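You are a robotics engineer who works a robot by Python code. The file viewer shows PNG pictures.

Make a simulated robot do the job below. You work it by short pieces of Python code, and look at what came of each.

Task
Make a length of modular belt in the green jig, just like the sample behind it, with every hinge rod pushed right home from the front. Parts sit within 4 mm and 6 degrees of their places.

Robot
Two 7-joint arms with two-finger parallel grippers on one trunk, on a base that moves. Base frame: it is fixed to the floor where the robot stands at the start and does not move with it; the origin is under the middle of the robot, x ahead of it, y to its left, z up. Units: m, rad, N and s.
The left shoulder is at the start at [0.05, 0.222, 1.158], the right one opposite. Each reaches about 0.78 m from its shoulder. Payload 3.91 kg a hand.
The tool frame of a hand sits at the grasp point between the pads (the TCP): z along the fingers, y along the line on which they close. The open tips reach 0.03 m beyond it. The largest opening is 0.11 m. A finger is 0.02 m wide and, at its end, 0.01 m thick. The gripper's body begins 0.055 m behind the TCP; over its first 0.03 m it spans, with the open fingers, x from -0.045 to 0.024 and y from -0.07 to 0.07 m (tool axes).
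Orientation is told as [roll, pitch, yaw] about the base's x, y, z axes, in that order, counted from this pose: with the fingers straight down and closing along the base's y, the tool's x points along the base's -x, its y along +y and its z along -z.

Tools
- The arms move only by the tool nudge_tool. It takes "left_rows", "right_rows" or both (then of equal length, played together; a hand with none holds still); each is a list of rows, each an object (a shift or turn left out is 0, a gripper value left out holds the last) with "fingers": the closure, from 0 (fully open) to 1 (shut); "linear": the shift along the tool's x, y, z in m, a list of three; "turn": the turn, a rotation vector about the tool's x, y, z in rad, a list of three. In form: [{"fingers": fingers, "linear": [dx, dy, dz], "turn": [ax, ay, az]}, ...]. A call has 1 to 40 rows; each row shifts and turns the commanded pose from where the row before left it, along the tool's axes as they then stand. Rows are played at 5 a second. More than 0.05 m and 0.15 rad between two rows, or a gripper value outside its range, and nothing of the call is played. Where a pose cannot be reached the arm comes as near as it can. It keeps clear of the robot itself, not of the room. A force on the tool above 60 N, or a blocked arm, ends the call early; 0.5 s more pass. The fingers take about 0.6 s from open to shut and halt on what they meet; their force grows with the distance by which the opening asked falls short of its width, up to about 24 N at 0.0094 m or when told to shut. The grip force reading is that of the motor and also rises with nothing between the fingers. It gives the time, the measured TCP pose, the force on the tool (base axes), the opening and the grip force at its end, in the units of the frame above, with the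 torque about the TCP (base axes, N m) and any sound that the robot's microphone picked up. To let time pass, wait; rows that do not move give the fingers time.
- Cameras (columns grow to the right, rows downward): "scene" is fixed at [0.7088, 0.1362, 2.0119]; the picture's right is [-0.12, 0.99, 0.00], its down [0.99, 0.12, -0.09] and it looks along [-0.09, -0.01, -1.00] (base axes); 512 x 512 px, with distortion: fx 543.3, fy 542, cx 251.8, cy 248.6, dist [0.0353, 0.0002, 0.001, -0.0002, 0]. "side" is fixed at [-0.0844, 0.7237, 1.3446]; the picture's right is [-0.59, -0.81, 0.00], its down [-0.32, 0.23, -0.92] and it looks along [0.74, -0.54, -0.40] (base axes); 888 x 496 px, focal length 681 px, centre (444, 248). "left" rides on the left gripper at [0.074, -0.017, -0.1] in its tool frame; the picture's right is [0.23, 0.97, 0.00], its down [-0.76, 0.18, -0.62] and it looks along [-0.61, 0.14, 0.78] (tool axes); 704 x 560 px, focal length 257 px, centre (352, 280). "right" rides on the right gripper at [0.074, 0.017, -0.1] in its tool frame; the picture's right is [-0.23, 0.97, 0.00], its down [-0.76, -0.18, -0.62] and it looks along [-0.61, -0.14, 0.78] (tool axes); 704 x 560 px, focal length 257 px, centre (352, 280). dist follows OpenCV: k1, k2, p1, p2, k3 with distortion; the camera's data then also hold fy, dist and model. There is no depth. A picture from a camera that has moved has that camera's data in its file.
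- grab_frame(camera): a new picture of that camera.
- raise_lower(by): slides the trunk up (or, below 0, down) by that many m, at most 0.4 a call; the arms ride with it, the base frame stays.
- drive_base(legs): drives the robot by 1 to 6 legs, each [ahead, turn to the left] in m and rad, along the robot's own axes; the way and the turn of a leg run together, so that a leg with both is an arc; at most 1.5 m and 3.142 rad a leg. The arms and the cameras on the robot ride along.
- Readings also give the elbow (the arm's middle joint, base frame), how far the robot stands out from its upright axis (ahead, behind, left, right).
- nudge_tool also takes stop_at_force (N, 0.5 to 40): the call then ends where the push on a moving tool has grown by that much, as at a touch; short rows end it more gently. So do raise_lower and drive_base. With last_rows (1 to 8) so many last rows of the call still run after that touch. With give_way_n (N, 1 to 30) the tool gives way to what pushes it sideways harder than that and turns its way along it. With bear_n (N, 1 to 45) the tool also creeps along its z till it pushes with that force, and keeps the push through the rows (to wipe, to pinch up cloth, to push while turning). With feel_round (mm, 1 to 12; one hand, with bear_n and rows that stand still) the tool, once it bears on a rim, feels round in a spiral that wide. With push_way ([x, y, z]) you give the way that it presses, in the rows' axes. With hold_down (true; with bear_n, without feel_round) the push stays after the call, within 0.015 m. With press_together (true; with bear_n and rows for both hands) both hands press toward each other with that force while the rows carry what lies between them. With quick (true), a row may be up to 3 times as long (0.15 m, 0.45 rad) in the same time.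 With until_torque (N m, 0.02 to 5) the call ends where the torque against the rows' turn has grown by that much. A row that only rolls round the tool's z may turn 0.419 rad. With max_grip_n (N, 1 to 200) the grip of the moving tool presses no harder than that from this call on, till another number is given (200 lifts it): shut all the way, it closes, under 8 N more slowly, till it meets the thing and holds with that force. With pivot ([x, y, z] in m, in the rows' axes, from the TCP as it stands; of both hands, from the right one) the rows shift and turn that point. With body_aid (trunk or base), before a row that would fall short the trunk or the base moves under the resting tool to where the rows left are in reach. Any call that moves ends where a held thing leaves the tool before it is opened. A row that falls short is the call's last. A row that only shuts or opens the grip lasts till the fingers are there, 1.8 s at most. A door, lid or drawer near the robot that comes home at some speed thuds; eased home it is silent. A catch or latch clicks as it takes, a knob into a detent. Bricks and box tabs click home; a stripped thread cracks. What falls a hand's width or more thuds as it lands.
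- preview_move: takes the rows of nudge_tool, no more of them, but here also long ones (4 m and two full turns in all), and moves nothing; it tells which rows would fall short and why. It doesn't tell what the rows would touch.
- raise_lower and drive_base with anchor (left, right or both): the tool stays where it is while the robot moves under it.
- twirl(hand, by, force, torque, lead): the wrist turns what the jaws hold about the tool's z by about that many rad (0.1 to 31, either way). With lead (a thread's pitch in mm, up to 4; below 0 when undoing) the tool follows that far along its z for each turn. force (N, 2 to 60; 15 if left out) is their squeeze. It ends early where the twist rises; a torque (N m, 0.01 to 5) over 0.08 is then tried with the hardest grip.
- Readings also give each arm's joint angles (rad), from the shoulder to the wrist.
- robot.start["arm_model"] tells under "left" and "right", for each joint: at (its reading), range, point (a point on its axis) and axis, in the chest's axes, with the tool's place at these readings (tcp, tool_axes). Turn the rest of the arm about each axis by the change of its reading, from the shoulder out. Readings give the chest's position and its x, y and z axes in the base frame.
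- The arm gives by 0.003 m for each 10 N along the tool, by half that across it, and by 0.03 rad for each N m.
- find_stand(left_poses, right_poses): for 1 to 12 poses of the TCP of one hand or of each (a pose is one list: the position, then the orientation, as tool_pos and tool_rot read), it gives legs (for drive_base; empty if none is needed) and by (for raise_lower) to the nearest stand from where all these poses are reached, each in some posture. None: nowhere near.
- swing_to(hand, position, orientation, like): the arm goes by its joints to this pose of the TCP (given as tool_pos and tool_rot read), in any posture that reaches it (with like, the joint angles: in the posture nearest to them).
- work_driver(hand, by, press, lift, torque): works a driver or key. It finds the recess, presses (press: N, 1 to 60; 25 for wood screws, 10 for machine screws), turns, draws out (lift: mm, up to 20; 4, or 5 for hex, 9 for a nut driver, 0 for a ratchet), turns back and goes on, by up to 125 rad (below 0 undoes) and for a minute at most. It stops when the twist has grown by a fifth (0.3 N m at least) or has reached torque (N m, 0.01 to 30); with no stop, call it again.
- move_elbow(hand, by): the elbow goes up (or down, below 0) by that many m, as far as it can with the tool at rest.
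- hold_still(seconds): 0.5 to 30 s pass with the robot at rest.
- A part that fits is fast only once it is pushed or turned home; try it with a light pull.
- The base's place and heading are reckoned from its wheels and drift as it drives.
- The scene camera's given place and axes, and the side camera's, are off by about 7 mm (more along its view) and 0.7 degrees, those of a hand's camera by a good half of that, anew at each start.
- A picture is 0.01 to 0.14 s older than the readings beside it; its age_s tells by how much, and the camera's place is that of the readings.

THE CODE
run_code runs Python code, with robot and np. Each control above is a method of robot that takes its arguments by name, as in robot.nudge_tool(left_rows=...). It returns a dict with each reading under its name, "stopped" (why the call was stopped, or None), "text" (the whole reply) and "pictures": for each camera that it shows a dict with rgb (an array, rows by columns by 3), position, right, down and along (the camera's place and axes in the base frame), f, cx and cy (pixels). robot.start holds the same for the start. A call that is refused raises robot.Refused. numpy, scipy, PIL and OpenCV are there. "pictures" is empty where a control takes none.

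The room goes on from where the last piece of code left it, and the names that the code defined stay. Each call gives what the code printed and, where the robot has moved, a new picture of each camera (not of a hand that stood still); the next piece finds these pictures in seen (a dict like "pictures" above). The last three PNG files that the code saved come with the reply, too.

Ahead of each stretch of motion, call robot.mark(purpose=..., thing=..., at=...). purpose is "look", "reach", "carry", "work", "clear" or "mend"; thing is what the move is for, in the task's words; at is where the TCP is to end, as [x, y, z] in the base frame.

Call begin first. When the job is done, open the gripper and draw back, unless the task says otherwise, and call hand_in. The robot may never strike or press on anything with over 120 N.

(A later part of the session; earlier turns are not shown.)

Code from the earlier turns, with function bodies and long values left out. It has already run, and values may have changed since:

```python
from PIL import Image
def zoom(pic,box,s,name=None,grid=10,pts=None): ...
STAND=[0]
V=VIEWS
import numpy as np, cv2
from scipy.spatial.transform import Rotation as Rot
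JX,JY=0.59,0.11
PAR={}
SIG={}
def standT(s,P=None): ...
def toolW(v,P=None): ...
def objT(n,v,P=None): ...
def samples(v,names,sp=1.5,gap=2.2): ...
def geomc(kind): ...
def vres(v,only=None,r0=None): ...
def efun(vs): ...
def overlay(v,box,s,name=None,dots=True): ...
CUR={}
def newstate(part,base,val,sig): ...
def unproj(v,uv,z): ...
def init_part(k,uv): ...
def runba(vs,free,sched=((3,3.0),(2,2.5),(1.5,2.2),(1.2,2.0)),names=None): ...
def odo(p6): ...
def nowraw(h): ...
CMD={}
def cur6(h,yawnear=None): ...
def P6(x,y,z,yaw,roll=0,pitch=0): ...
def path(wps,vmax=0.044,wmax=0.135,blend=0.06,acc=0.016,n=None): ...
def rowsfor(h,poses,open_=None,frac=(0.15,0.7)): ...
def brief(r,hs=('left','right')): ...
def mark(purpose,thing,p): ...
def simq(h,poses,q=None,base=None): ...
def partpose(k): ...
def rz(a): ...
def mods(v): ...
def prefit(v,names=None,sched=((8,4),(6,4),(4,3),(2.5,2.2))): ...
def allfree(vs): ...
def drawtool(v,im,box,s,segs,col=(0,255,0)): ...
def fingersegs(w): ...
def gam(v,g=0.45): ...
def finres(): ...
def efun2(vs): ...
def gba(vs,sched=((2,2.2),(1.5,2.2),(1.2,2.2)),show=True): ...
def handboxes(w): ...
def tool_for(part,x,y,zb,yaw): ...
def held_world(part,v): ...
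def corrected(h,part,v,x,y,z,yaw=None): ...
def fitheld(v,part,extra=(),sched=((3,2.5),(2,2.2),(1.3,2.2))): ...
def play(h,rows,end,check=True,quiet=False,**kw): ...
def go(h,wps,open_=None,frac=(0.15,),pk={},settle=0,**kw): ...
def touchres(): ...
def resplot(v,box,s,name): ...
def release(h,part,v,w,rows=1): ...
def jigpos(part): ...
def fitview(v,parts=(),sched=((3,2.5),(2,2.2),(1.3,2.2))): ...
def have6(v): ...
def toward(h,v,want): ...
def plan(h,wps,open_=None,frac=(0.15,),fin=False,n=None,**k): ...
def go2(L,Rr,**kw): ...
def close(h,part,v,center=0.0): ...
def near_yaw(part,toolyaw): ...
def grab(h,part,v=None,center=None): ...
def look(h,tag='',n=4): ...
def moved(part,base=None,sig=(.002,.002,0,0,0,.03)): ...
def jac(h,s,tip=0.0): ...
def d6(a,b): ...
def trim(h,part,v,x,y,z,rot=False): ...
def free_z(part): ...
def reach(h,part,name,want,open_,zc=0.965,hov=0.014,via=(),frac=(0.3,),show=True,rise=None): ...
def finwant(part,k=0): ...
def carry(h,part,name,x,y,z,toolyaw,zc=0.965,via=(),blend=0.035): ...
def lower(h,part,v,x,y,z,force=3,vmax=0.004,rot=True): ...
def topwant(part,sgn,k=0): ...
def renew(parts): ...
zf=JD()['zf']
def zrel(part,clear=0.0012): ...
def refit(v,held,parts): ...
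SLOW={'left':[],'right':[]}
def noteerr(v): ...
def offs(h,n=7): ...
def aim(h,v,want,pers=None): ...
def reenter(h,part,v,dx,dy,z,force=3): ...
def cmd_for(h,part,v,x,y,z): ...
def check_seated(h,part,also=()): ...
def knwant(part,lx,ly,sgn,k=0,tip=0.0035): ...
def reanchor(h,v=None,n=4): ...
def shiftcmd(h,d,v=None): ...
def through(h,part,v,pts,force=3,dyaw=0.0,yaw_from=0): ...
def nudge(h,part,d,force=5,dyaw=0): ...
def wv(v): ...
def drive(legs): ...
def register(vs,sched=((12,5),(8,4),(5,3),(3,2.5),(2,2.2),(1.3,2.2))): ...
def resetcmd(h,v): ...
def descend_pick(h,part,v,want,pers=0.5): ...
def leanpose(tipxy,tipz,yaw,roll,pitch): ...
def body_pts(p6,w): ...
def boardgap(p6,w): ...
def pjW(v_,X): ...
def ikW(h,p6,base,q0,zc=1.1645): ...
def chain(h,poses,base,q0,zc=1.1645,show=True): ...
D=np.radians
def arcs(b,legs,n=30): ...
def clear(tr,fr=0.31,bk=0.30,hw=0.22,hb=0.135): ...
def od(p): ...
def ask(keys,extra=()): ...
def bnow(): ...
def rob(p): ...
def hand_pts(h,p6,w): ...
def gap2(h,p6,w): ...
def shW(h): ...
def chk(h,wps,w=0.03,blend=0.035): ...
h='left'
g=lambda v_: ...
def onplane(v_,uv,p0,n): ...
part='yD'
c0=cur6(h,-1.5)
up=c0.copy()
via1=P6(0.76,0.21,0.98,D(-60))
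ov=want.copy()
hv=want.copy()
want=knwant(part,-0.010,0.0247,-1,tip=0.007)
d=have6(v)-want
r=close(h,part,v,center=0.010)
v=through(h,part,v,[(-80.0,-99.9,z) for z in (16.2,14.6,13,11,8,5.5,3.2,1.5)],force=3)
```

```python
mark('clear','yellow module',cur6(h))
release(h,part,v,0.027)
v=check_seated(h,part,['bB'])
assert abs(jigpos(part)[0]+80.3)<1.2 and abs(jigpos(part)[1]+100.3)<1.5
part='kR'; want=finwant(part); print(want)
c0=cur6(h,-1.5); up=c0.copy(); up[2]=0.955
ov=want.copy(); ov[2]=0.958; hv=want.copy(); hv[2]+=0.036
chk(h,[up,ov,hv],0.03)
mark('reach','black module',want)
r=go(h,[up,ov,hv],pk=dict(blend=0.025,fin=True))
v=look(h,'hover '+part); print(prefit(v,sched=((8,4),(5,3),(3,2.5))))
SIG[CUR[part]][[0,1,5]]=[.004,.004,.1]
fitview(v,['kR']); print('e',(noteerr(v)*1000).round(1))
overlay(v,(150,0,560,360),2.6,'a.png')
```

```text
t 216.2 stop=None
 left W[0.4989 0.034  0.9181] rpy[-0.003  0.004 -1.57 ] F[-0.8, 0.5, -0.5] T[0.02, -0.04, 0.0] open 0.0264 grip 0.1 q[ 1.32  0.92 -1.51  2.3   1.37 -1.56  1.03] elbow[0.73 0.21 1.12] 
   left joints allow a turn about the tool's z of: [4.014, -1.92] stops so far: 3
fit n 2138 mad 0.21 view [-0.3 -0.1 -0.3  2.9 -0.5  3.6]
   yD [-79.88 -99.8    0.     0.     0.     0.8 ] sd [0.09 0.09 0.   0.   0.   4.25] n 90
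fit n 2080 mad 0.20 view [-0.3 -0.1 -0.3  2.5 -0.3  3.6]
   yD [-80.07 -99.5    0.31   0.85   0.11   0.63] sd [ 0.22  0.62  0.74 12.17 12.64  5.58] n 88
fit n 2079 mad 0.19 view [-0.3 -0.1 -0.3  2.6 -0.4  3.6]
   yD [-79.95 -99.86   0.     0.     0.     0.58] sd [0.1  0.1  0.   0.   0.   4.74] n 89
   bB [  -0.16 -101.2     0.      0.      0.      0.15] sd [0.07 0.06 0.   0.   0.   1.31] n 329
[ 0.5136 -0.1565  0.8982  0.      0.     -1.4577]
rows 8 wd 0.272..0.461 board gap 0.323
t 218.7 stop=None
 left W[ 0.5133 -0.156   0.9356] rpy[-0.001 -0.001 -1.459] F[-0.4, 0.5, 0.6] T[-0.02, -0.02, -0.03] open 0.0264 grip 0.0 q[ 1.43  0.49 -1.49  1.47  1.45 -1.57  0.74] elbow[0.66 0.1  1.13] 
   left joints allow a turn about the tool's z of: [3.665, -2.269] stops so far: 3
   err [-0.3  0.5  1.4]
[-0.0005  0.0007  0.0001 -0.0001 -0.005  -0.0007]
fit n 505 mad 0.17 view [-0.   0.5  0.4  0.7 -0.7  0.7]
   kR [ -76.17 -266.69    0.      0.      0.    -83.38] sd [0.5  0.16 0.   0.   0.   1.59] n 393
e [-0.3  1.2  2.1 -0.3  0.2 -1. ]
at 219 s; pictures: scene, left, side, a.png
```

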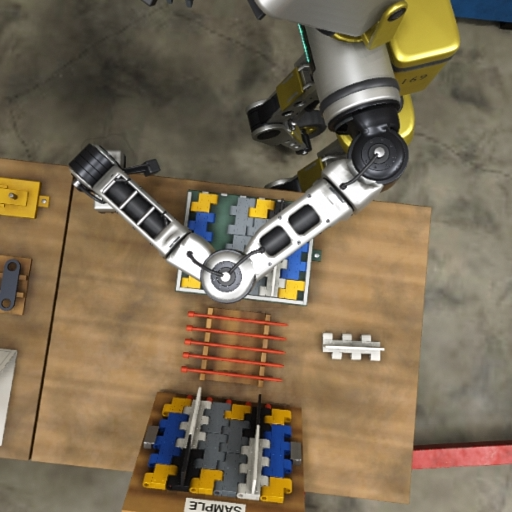

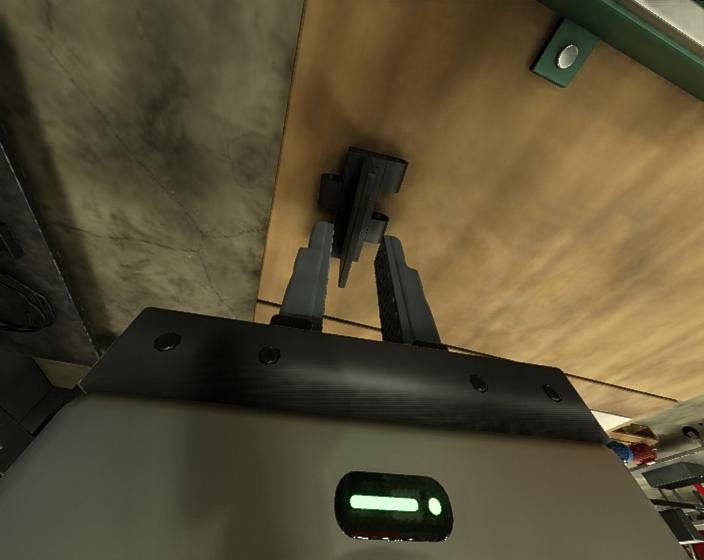

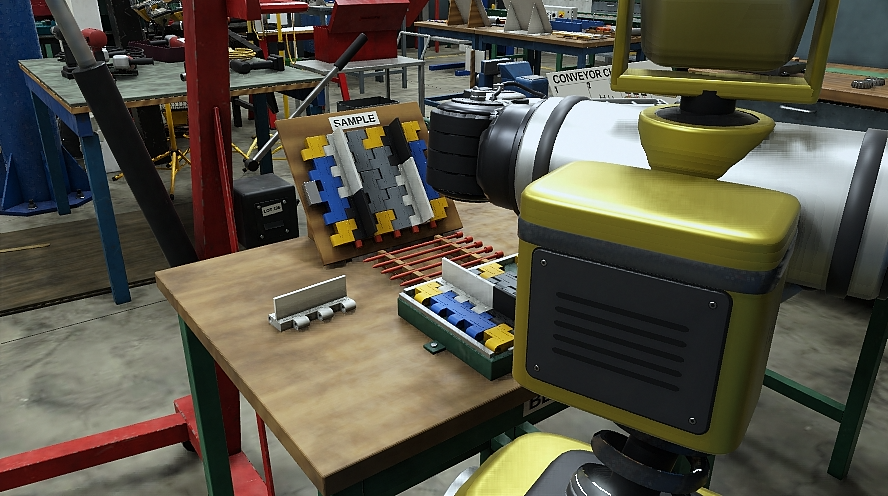

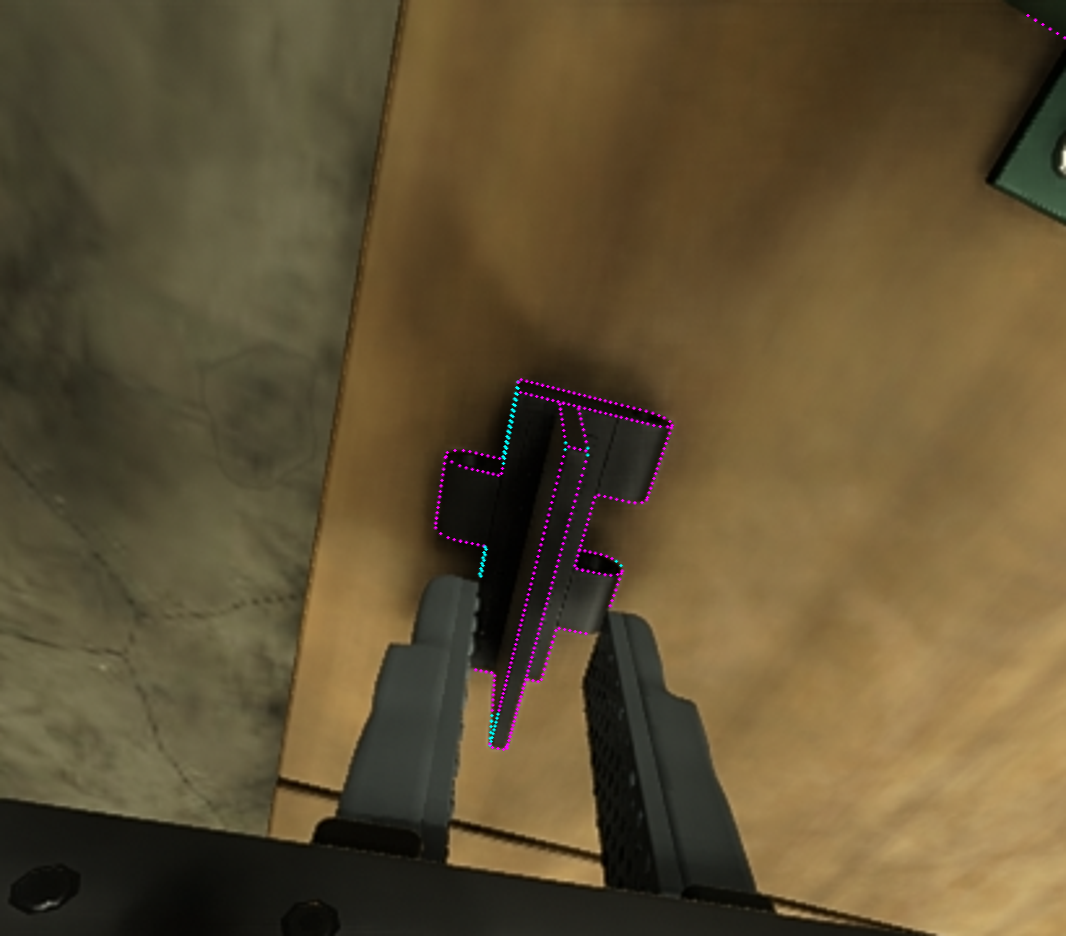

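```python
want=finwant(part)
SLOW[h]=[(0,np.array([-0.7,0.3,0.3,0,0,0])/1000)]*2
v=descend_pick(h,part,v,want)
d=have6(v)-want; assert abs(d[:3]).max()<0.003
r=close(h,part,v,center=0.0); assert 0.002<r[h+'_opening']<0.007
def pivot_tool(part,x,yh,zb,tilt,yaw,dyaw=0.0):
    """tool pose (W) with the held module's +y hinge axis at jig (x,yh), its underside there at zb (mm), tilted about x"""
    c=PAR[CUR[part]]; Rl=Rot.from_euler('xyz',c[3:]).as_matrix()
    Rt_=Rot.from_euler('z',dyaw).as_matrix()@Rot.from_euler('x',tilt).as_matrix(); Rp=Rt_@Rot.from_euler('z',yaw).as_matrix()
    t=np.array([JX+x/1000,JY+yh/1000,zf+zb/1000+0.0067])-Rt_@[0,0.020,0.0067]
    Rw=Rp@Rl.T; return np.r_[t-Rw@c[:3],Rot.from_matrix(Rw).as_euler('xyz')]
def pivot_now(part,v):
    R,t=objT(CUR[part],v); s=np.sign(R[1,1]); o=[]
    for sg in (1,-1): o.append((t+R@[0,sg*s*0.020,0.0067]-[JX,JY,zf+0.0067])*1000)
    ax=R[:,0]*s; print('  +y hinge',o[0].round(2),'-y hinge',o[1].round(2),'yaw %.1f pitch %.1f mrad'%(ax[1]*1000,ax[2]*1000)); return o
def minus(p,e,near=None):
    q=np.r_[p[:3]-e[:3],Rot.from_matrix(Rot.from_rotvec(-e[3:]).as_matrix()@Rot.from_euler('xyz',p[3:]).as_matrix()).as_euler('xyz')]
    if near is not None: q[5]+=2*np.pi*np.round((near-q[5])/(2*np.pi))
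    return q
TILT=D(-6); ya=near_yaw(part,0.0)
tg=minus(pivot_tool(part,57.5,-41.0,18.0,TILT,ya),np.array([-0.8,-0.2,-0.3,0,0,0])/1000,0); print(ya,tg)
c0=cur6(h,-1.4); up=c0.copy(); up[2]=0.965; ov=tg.copy(); ov[2]=0.985
chk(h,[up,ov,tg],0.02)
mark('carry','black module',pivot_tool(part,60,-39.5,1,0,ya))
r=go(h,[up,ov,tg],pk=dict(blend=0.03,fin=True))
v=look(h,'hover slot '+part); prefit(v,[k for k in mods(v) if k!=CUR[part]],sched=((5,3),(3,2.5))); fitheld(v,part); print('  e',(noteerr(v)*1000).round(1))
refit(v,part,['gB','bB','yC','yF']); pivot_now(part,v)
overlay(v,(100,0,600,360),2.2,'a.png')
```

```text
corr [  0.7  -1.  -37.2   0.1   0.1   3.4]
t 220.7 stop=None
 left W[ 0.515  -0.1582  0.8987] rpy[-0.004 -0.    -1.45 ] F[0.4, -0.2, 0.3] T[0.02, 0.0, -0.02] open 0.0264 grip 0.0 q[ 1.37  0.47 -1.51  1.43  1.4  -1.51  0.73] elbow[0.66 0.1  1.11] 
   left joints allow a turn about the tool's z of: [3.665, -2.269] stops so far: 3
   err [ 0.7 -0.7  1.7]
fit n 447 mad 0.20 view [-0.   0.9  0.2  0.1 -1.6  0.4]
   kR [ -76.1  -266.81    0.      0.      0.    -83.6 ] sd [0.5  0.17 0.   0.   0.   1.45] n 438
tool-want [ 0.5 -1.2  1.1 -2.  -0.5  4.9] e [ 0.  -0.4  2.2 -0.8  2.   3.9]
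t 221.3 stop=None
 left W[ 0.5141 -0.1588  0.8981] rpy[-0.004 -0.    -1.45 ] F[-0.4, -0.5, 0.0] T[0.02, 0.03, 0.0] open 0.0044 grip 25.0 q[ 1.36  0.47 -1.51  1.43  1.4  -1.51  0.73] elbow[0.66 0.1  1.11] 
   left joints allow a turn about the tool's z of: [3.665, -2.269] stops so far: 3
held [ -1.1   0.  -50.4   2.    0.5  -0. ]
0.0 [ 0.6494  0.054   0.9494 -0.1067 -0.0005  0.0001]
rows 15 wd 0.292..0.465 board gap 0.209
t 225.1 stop=None
 left W[0.6481 0.0535 0.9507] rpy[-0.108 -0.006  0.005] F[0.5, -0.6, 0.3] T[-0.01, -0.02, 0.01] open 0.0043 grip 23.6 q[ 1.31  1.42 -1.38  2.23  1.44 -1.44  2.03] elbow[0.75 0.35 1.15] 
   left joints allow a turn about the tool's z of: [4.887, -0.873] stops so far: 3
   err [-1.3 -0.5  1.3]
fit n 2977 mad 0.22 view [ 0.4  1.  -0.9  2.4 -1.4  0.3] held [ -0.5   0.4 -50.2   2.1   5.9  -0.8] 
  at [  58.9  -60.5   21.6 -103.6   -1.     3.5]
  e [-0.4  0.5  1.   1.  -6.3  4.8]
fit n 2944 mad 0.20 view [ 0.5  0.9 -0.8  1.8 -1.   0.1] held [ -0.5   0.4 -50.2   1.9   6.1  -1.6] 
  at [  58.9  -60.6   21.8 -104.4   -0.4    2.4]
{'gB': [19.39, -19.02, -0.11], 'bB': [-0.11, -101.45, -0.05], 'yC': [78.76, -19.95, -0.92], 'yF': [80.11, -100.28, 0.26]}
  +y hinge [ 58.86 -40.    19.64] -y hinge [ 58.95 -79.78  23.81] yaw 2.4 pitch 0.4 mrad
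at 225 s; pictures: scene, left, side, a.png
```

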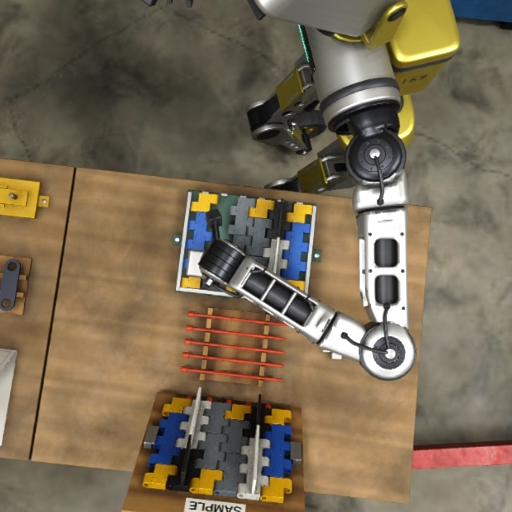

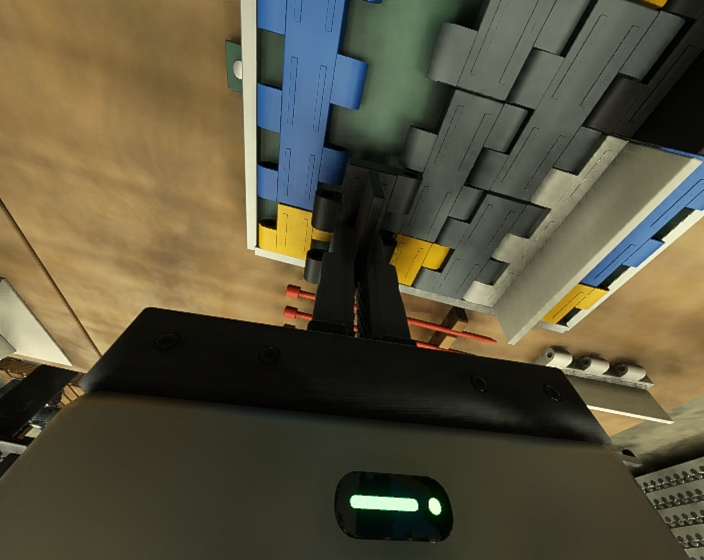

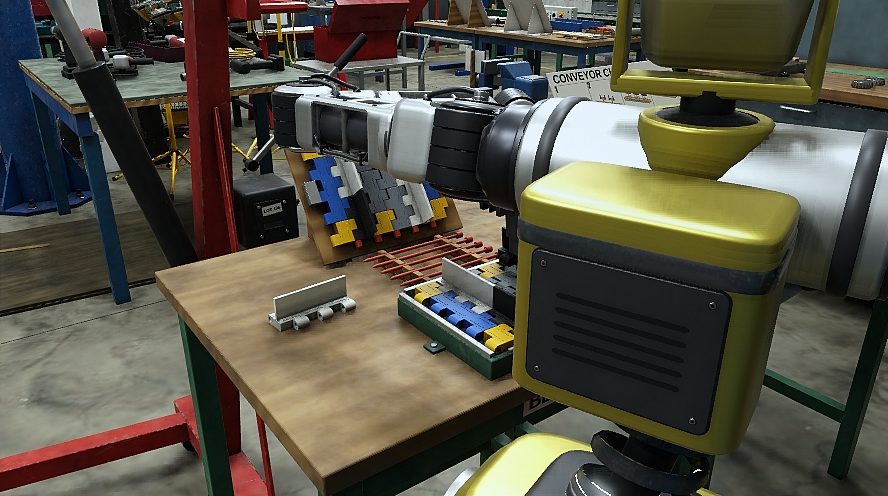

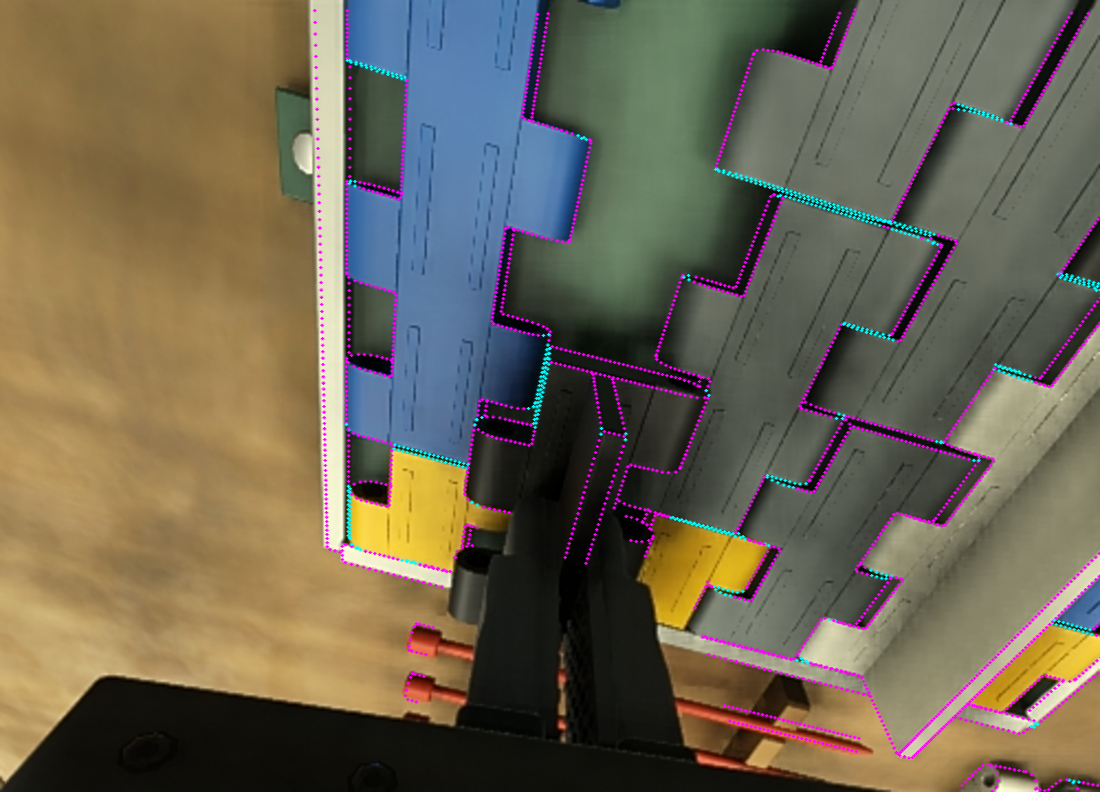

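```python
def pthrough(h,part,v,pts,ya,e=None,force=3,also=()):
    e0=d6(v['cmd'],have6(v))
    if e is not None: e0[:3]=np.array(e)/1000
    c=cur6(h); ps=[minus(pivot_tool(part,*p,ya),e0,c[5]) for p in pts]
    print('first step',((ps[0]-c)*1000).round(1))
    rows,end=rowsfor(h,ps); r=play(h,rows,end,stop_at_force=force)
    v=look(h,'low '+part); fitheld(v,part)
    print('  e',(d6(v['cmd'],have6(v))*1000).round(1))
    if also: refit(v,part,list(also))
    pivot_now(part,v); return v
v=pthrough(h,part,v,[(59.15,-41.0,z,TILT) for z in (17,15.5,14.7)],ya,e=(-0.7,0.1,0.6))
```

```text
first step [ 0.6 -0.7 -2.  -0.3  0.4 -2.4]
t 226.1 stop=None
 left W[0.6498 0.0538 0.9452] rpy[-0.11  -0.006  0.005] F[0.1, -0.2, -1.0] T[0.0, -0.03, -0.02] open 0.0043 grip 23.8 q[ 1.3   1.42 -1.39  2.23  1.43 -1.43  2.03] elbow[0.75 0.35 1.15] 
   left joints allow a turn about the tool's z of: [4.887, -0.873] stops so far: 3
   err [-0.2  0.5  0.1]
fit n 2875 mad 0.21 view [-0.4 -0.1 -1.   2.5 -1.  -0.1] held [ -0.5   0.3 -50.2  -0.3   5.2   1.7] 
  at [  58.9  -61.1   16.1 -107.8   -0.8    5.5]
  e [-1.   0.7 -0.1 -0.5 -6.   6.8]
  +y hinge [ 58.75 -40.45  13.91] -y hinge [ 58.97 -80.22  18.21] yaw 5.5 pitch 0.8 mrad
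at 226 s; pictures: scene, left, side
```

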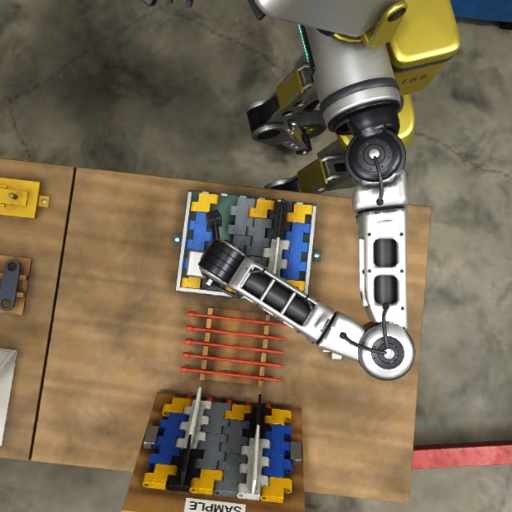

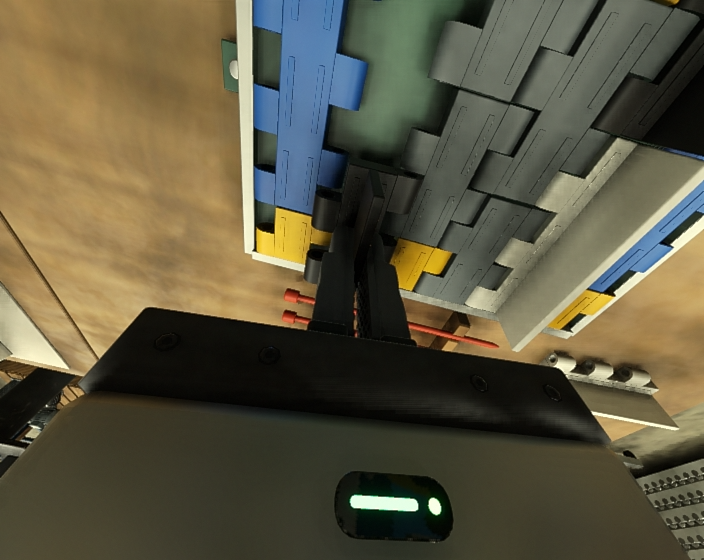

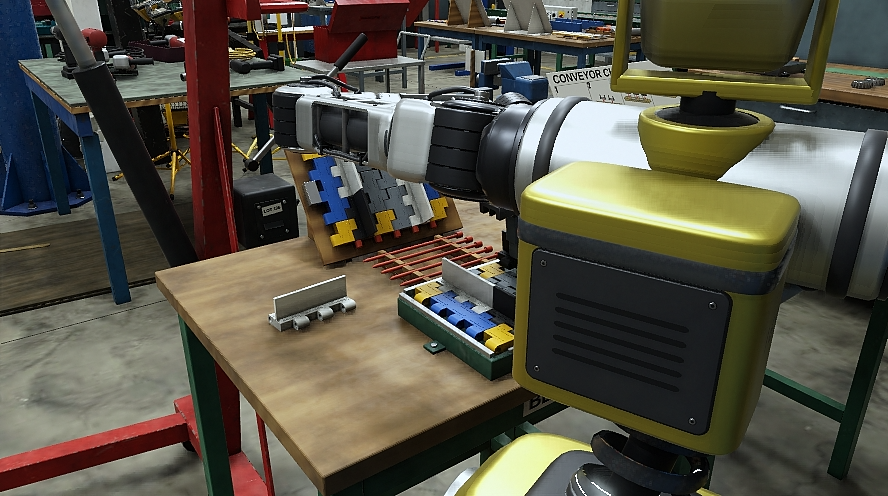

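```python
v=pthrough(h,part,v,[(59.25,-40.8,z,TILT) for z in (14.0,13.2,12.0,10.6)],ya,e=(-1.0,0.6,0.0))
```

```text
first step [ 0.5 -0.3 -0.1  3.   0.8 -5.6]
t 227.2 stop=None
 left W[0.6497 0.0527 0.941 ] rpy[-0.108  0.003 -0.005] F[-0.6, 0.1, -0.6] T[-0.01, -0.01, -0.02] open 0.0043 grip 23.9 q[ 1.29  1.42 -1.39  2.22  1.44 -1.42  2.01] elbow[0.74 0.35 1.15] 
   left joints allow a turn about the tool's z of: [4.887, -0.873] stops so far: 3
   err [-0.8 -0.2 -0.6]
fit n 2826 mad 0.21 view [-0.   0.5  0.4  0.9 -1.3  0.6] held [ -0.6   0.3 -50.2   0.2   6.8   1.3] 
  at [  59.6  -61.9   13.5 -107.2    9.7   -4.2]
  e [-0.2  0.2  0.7 -3.4  2.1  3.1]
  +y hinge [ 59.68 -41.25  11.35] -y hinge [ 59.56 -81.02  15.63] yaw -4.2 pitch -9.7 mrad
at 227 s; pictures: scene, left, side
```

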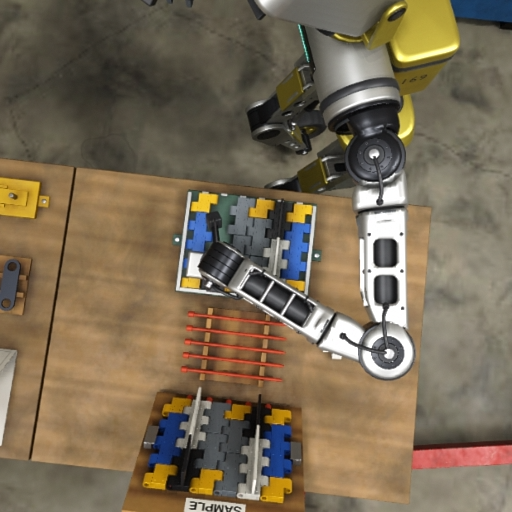

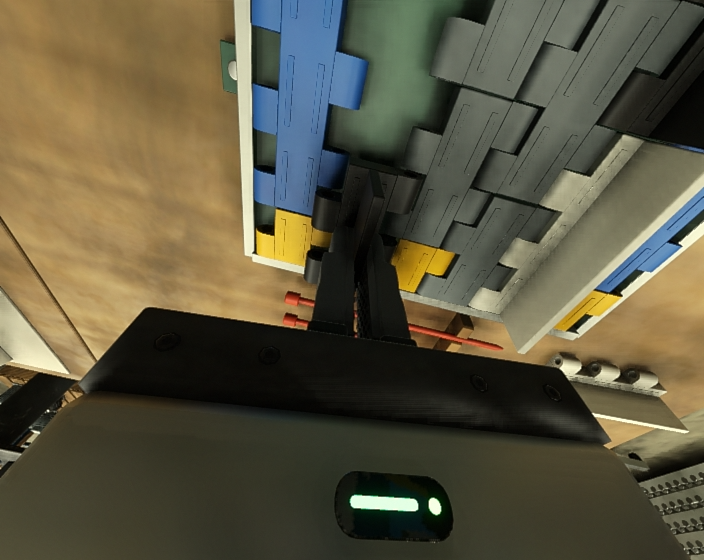

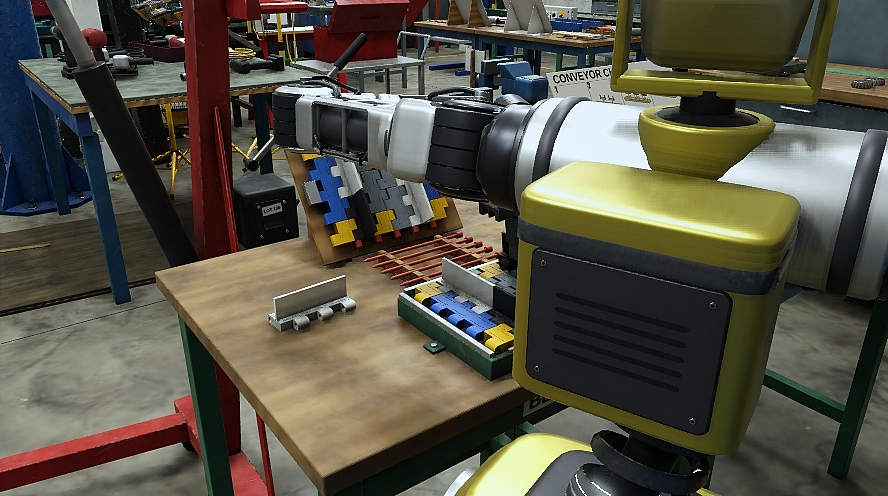

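```python
def pthrough(h,part,v,pts,ya,e,force=3,also=()):
    e0=np.array(e,float)/1000
    c=cur6(h); ps=[minus(pivot_tool(part,*p,ya),e0,c[5]) for p in pts]
    print('first step',((ps[0]-c)*1000).round(1))
    rows,end=rowsfor(h,ps); r=play(h,rows,end,stop_at_force=force)
    v=look(h,'low '+part); fitheld(v,part)
    print('  e',(d6(v['cmd'],have6(v))*1000).round(1))
    if also: refit(v,part,list(also))
    pivot_now(part,v); return v
v=pthrough(h,part,v,[(59.75,-40.2,10.3,TILT),(59.8,-39.0,10.1,TILT),(59.8,-38.3,10.1,TILT)],ya,e=(-0.4,0.0,0.5,-1,-3.5,6))
newstate('yC','j',[JX+0.0793,JY-0.0193,0,0,0,0.0],[.001,.001,0,0,0,.02]); v['objs']=[CUR['yC'] if k.startswith('o_yC') else k for k in v['objs']]
fitheld(v,part,['yC']); print(jigpos('yC')); pivot_now(part,v)
g=lambda v_: (255*(v_['rgb']/255.)**0.55).astype(np.uint8)
Image.fromarray(np.hstack([zoom(g(V[v['i']-1]),(290,140,470,320),4,grid=20),zoom(g(v),(290,140,470,320),4,grid=20)])).save('b.png')
overlay(v,(240,100,520,340),3.6,'a.png')
```

```text
first step [-0.1  1.2 -0.9  0.1 -4.1  1.3]
t 228.2 stop=None
 left W[0.6496 0.0559 0.9413] rpy[-0.106 -0.005 -0.005] F[0.2, -0.6, 0.0] T[0.01, -0.04, 0.01] open 0.0043 grip 24.1 q[ 1.29  1.43 -1.39  2.23  1.42 -1.42  2.02] elbow[0.74 0.36 1.15] 
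   left joints allow a turn about the tool's z of: [4.887, -0.873] stops so far: 3
   err [-0.8 -0.1  0.8]
fit n 2891 mad 0.22 view [ 0.1  0.1 -0.6  0.4 -1.4  0.8] held [ -0.6   0.5 -50.2   2.    7.3   1.3] 
  at [  59.1  -58.8   12.4 -104.4    1.4   -4.2]
  e [-1.1  0.   0.7 -2.6 -2.6  1.9]
  +y hinge [ 59.2  -38.22  10.32] -y hinge [ 59.04 -78.    14.49] yaw -4.2 pitch -1.4 mrad
fit n 2889 mad 0.22 view [ 0.1  0.1 -0.6  0.5 -1.4  0.8] held [ -0.6   0.5 -50.2   2.    7.3   1.4] 
  at [  59.1  -58.8   12.4 -104.4    1.3   -4.1]
[ 78.93 -19.89   0.     0.     0.    -0.66]
  +y hinge [ 59.2  -38.21  10.31] -y hinge [ 59.04 -77.99  14.48] yaw -4.1 pitch -1.3 mrad
at 228 s; pictures: scene, side, b.png, a.png
```

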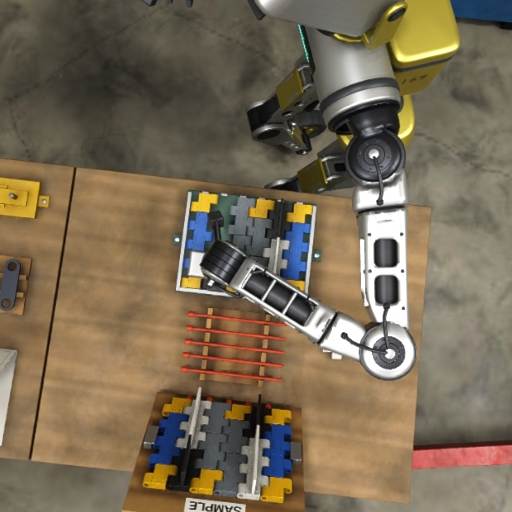

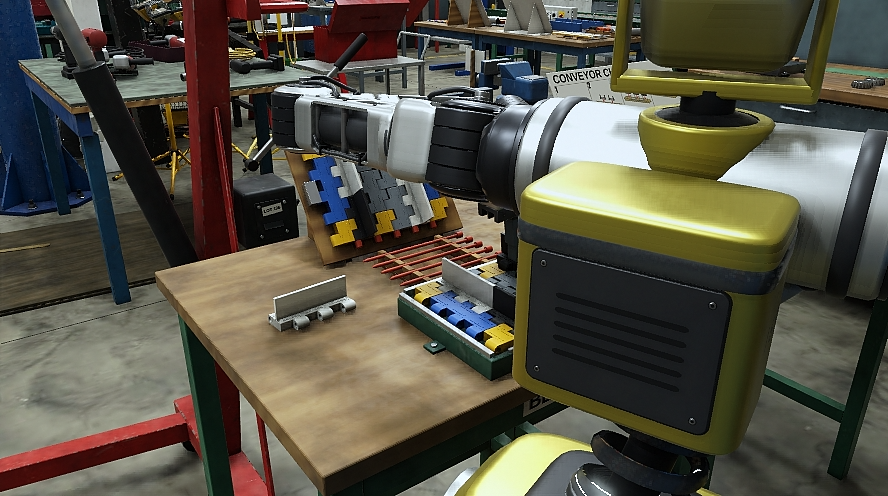

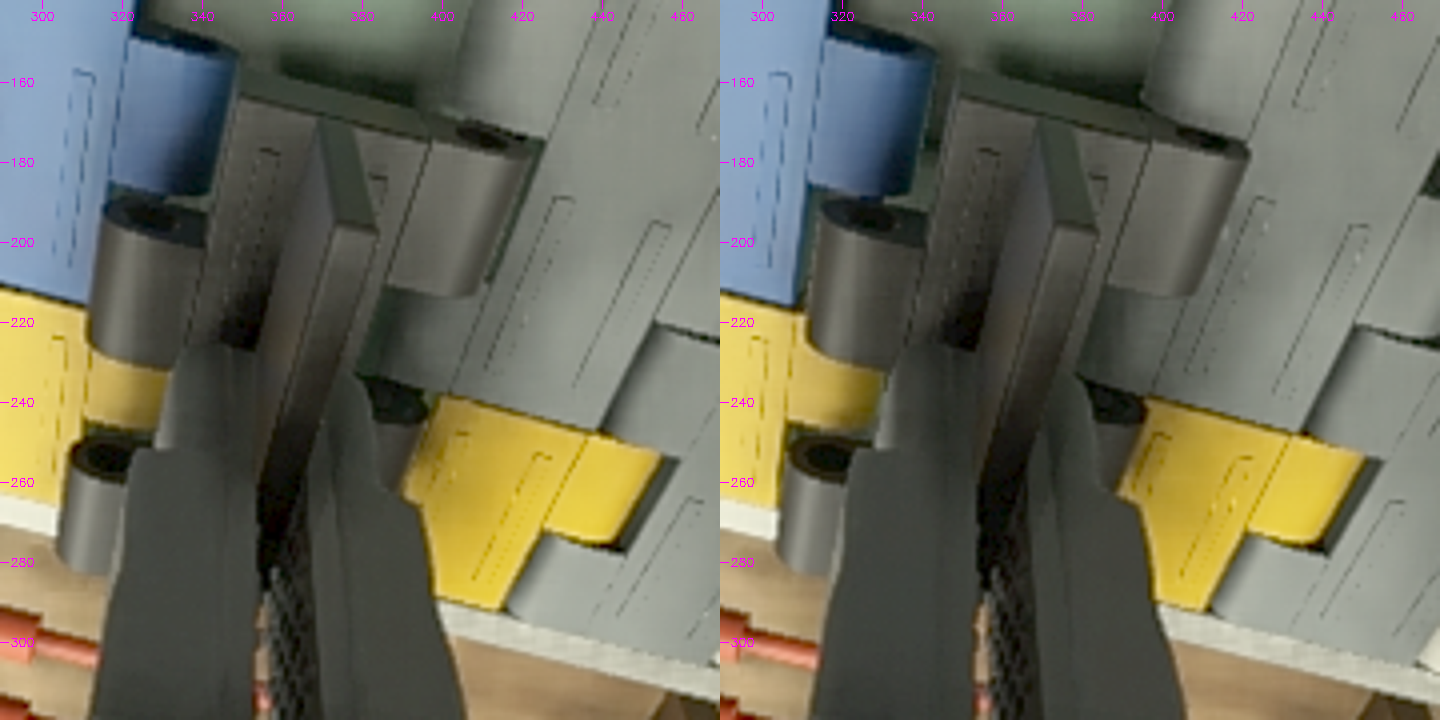

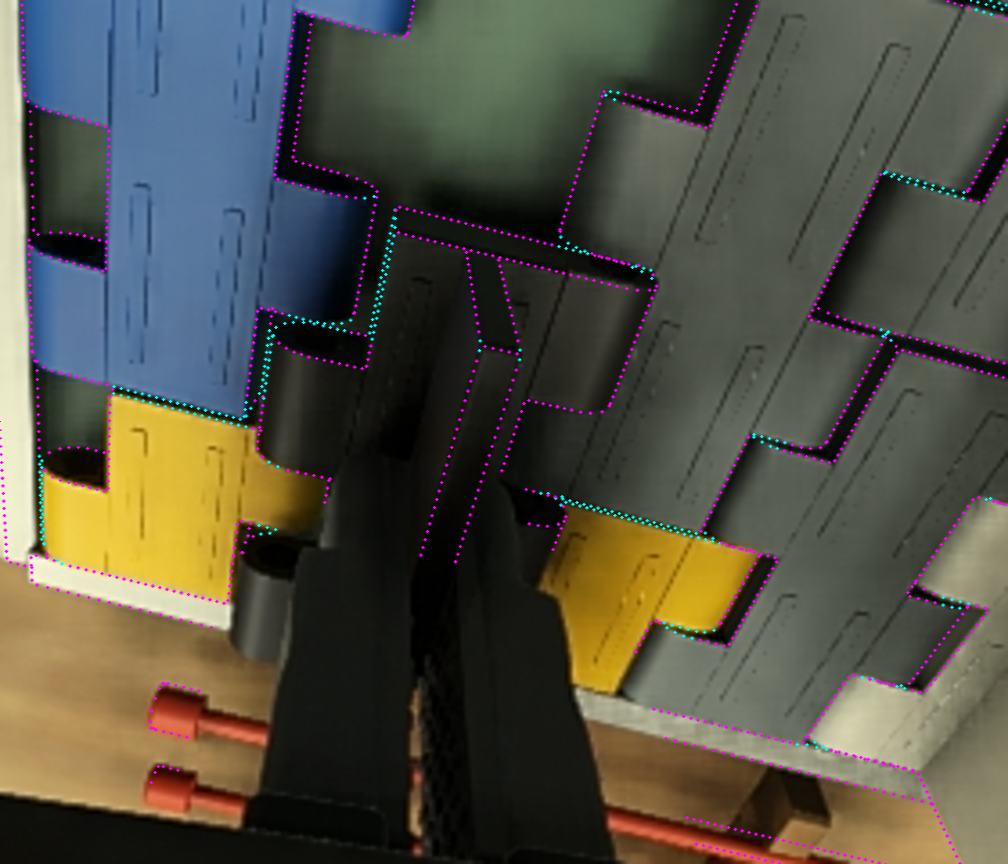

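```python
pts=[(60.0,-37.3,10.2,TILT),(60.0,-37.2,10.2,TILT),(60.0,-39.0,10.2,TILT),(60.0,-39.75,10.0,D(-5.4)),(60.0,-39.75,9.5,D(-4.3)),(60.0,-39.75,8.7,D(-3)),(60.0,-39.75,7.3,D(-1.5)),(60.0,-39.75,5.2,0),(60.0,-39.75,3,0),(60.0,-39.75,1.2,0)]
v=pthrough(h,part,v,pts,ya,e=(-1.0,0.1,0.6,-1,-3.5,6),force=3.5)
refit(v,part,['yC','yF','gB','bB'])
overlay(v,(240,100,520,340),3.6,'a.png')
```

```text
first step [ 0.8  0.8  0.  -1.8 -0.5 -0. ]
t 230.1 stop=stopped in row 7 (left hand): the force on the tool changed by as much as was asked; the commanded pose now lies on the row's line, as far along as the tool got
 left W[0.648  0.0521 0.9403] rpy[-0.062 -0.008 -0.006] F[-0.4, -1.1, -0.5] T[-0.02, 0.03, 0.0] open 0.0043 grip 23.6 q[ 1.29  1.38 -1.39  2.19  1.44 -1.47  2.03] elbow[0.74 0.34 1.14] 
   left joints allow a turn about the tool's z of: [4.887, -0.873] stops so far: 3 stopped in row 7 (left hand): the force on the tool changed by as much as was asked; the commanded pose now lies on the row's line, as far along as the tool got
   err [-3.2 -0.9  0.5]
fit n 2934 mad 0.22 view [ 0.5 -0.5 -0.5  1.2 -0.7  0.3] held [ -0.5   0.5 -50.3   1.1   5.3   4.6] 
  at [ 59.1 -60.6  11.2 -60.   -2.5  -1.5]
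  e [ -2.   -1.1   0.6 -33.9  -4.    1.3]
  +y hinge [ 59.12 -40.26   9.98] -y hinge [ 59.06 -80.18  12.38] yaw -1.5 pitch 2.5 mrad
fit n 2891 mad 0.21 view [ 0.5 -0.4 -0.4  0.9 -1.   0.4] held [ -0.5   0.4 -50.3   0.6   5.2   3.2] 
  at [ 59.1 -60.7  11.2 -60.9  -2.9  -2.7]
{'yC': [78.91, -19.52, -0.92], 'yF': [80.11, -100.31, 0.34], 'gB': [19.31, -19.0, -0.22], 'bB': [-0.09, -101.41, 0.08]}
at 230 s; pictures: scene, left, side, a.png
```

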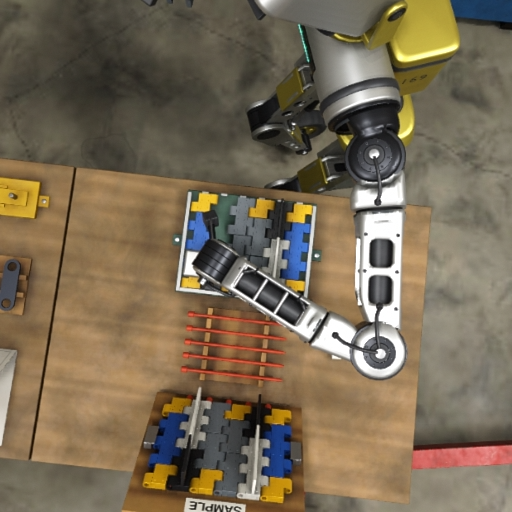

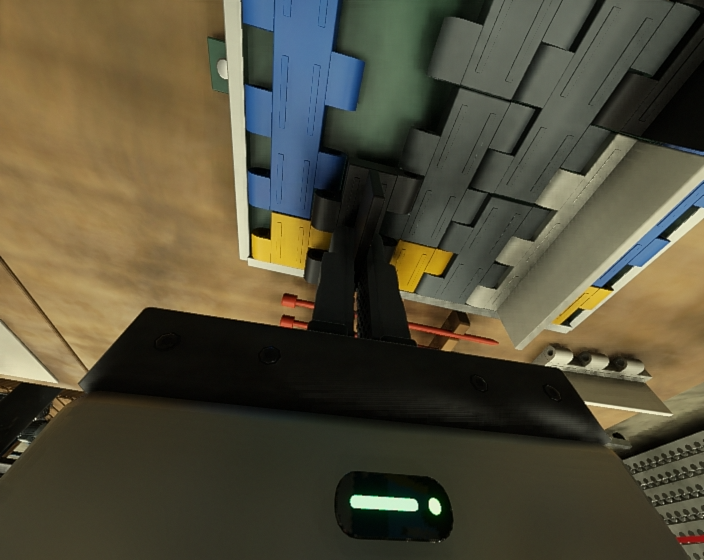

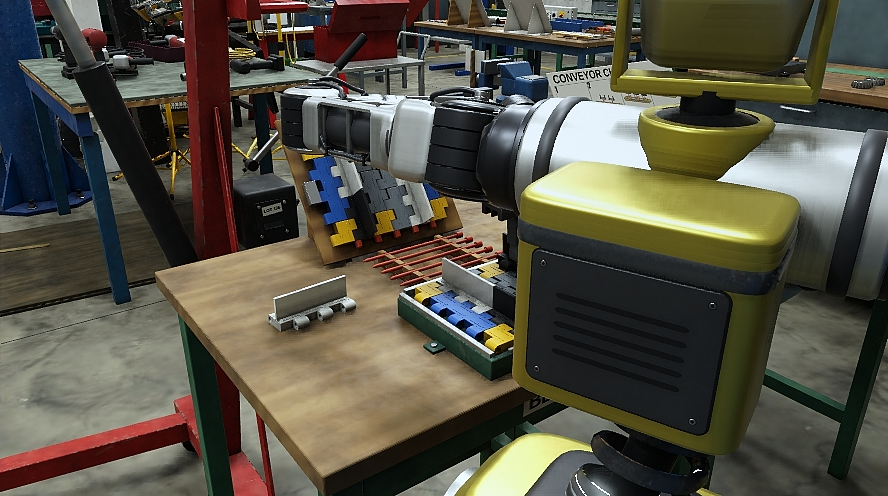

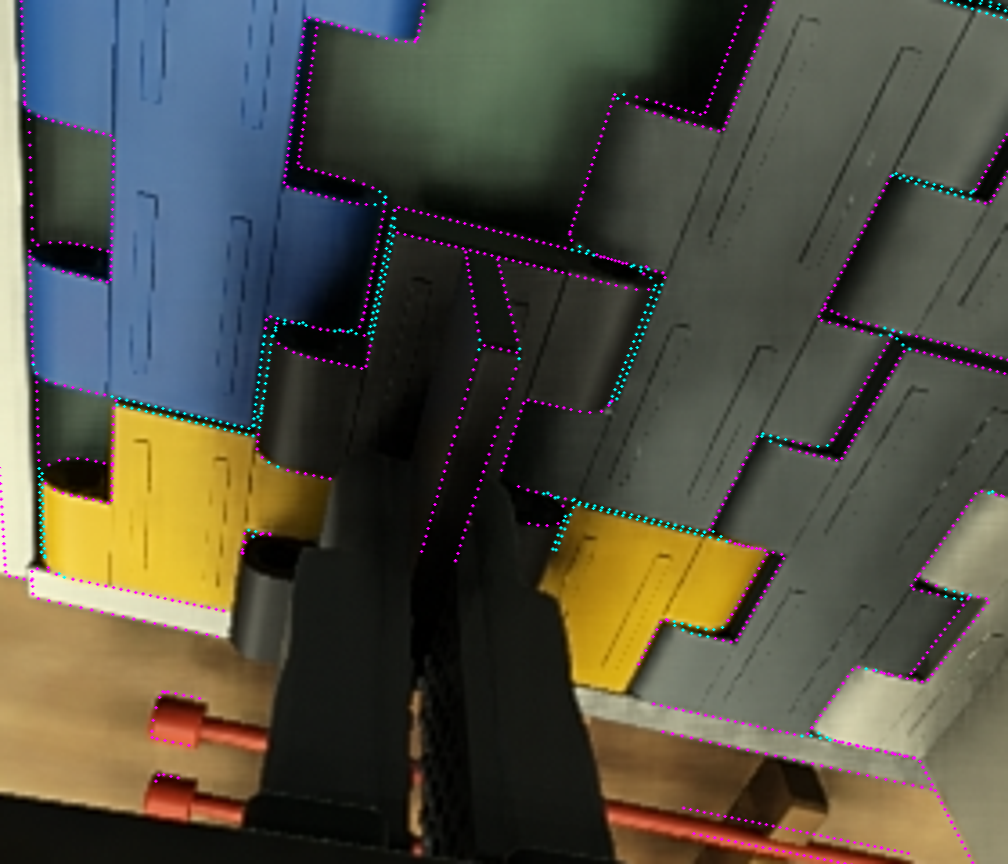

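```python
def reanch(h,v):
    Rt,pt=toolW(v); Rs,ts=standT(STAND[0]); CMD[h]=(Rs.T@(pt-ts),Rs.T@Rt); v['cmd']=cur6(h)
reanch(h,v)
v=nudge(h,part,(1.0,0.5,1.2),force=5); pivot_now(part,v)
```

```text
None [0.1, -0.8, -0.9]
fit n 2933 mad 0.21 view [-0.4  0.2 -0.6  0.1 -1.3 -0.5] held [ -0.5   0.5 -50.2   2.8   6.7   1.6] 
  at [ 60.  -59.2  11.9 -50.3   0.2  -3.7]
  e [ 0.   0.4 -0.7  8.4  1.7  0.7]
  +y hinge [ 60.06 -38.93  10.87] -y hinge [ 59.91 -78.88  12.88] yaw -3.7 pitch -0.2 mrad
at 231 s; pictures: scene, side
```

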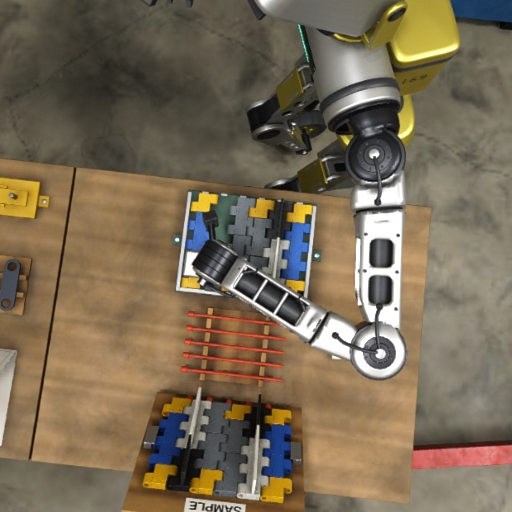

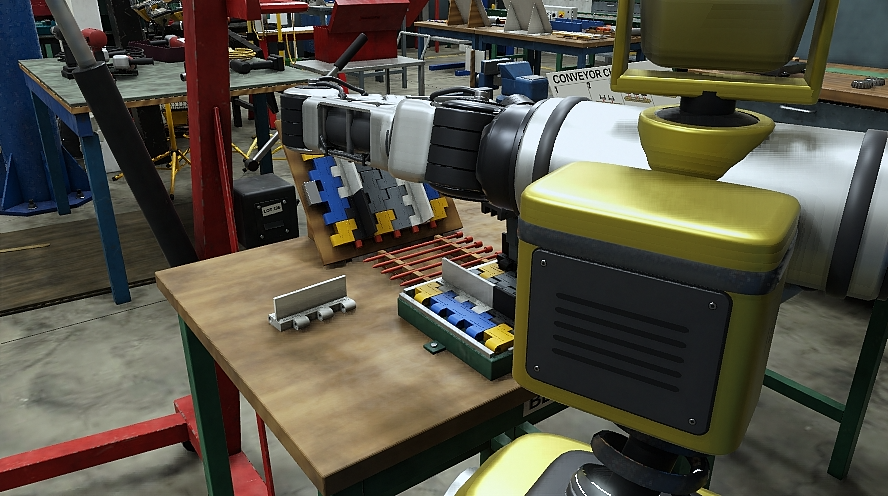

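```python
t0=-0.0503
pts=[(60.05,-39.7,10.2,t0),(60.05,-39.8,9.0,t0),(60.05,-39.8,7.6,t0),(60.05,-39.7,6.0,t0*0.7),(60.05,-39.6,4.4,t0*0.35),(60.0,-39.6,2.8,0),(60.0,-39.6,1.4,0)]
v=pthrough(h,part,v,pts,ya,e=(-0.1,0.4,-0.2,8.4,1.7,-2),force=3.5)
refit(v,part,['yC','yF','gB','bB'])
overlay(v,(240,100,520,340),3.6,'a.png')
```

```text
first step [ 0.2 -0.7 -1.1 -0.  -0.2  6.4]
t 232.5 stop=None
 left W[0.6512 0.0493 0.9315] rpy[-0.003 -0.006  0.001] F[-0.7, 0.2, 0.0] T[-0.02, -0.03, -0.01] open 0.0043 grip 23.5 q[ 1.28  1.34 -1.4   2.14  1.45 -1.51  2.02] elbow[0.74 0.33 1.14] 
   left joints allow a turn about the tool's z of: [4.887, -0.873] stops so far: 3
   err [ 0.9 -0.3  0.8]
fit n 2916 mad 0.24 view [ 0.1  1.  -0.5  0.4 -1.7  0.7] held [ -0.5   0.4 -50.2   1.3   5.2  -0.5] 
  at [ 61.5 -59.1   2.   -1.8  -1.9   0.7]
  e [1.3 1.  0.4 8.  1.3 0.8]
  +y hinge [ 61.5  -39.07   1.96] -y hinge [ 61.52 -79.07   2.03] yaw 0.7 pitch 1.9 mrad
fit n 2925 mad 0.21 view [ 0.1  1.  -0.5  0.9 -1.4  1.1] held [ -0.5   0.4 -50.2   1.3   5.5   0.1] 
  at [ 61.5 -59.1   2.   -1.4  -1.2   1.7]
{'yC': [79.29, -19.38, 0.53], 'yF': [80.07, -100.25, 0.28], 'gB': [19.57, -18.94, 0.21], 'bB': [-0.07, -101.5, 0.07]}
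at 232 s; pictures: scene, left, side, a.png
```

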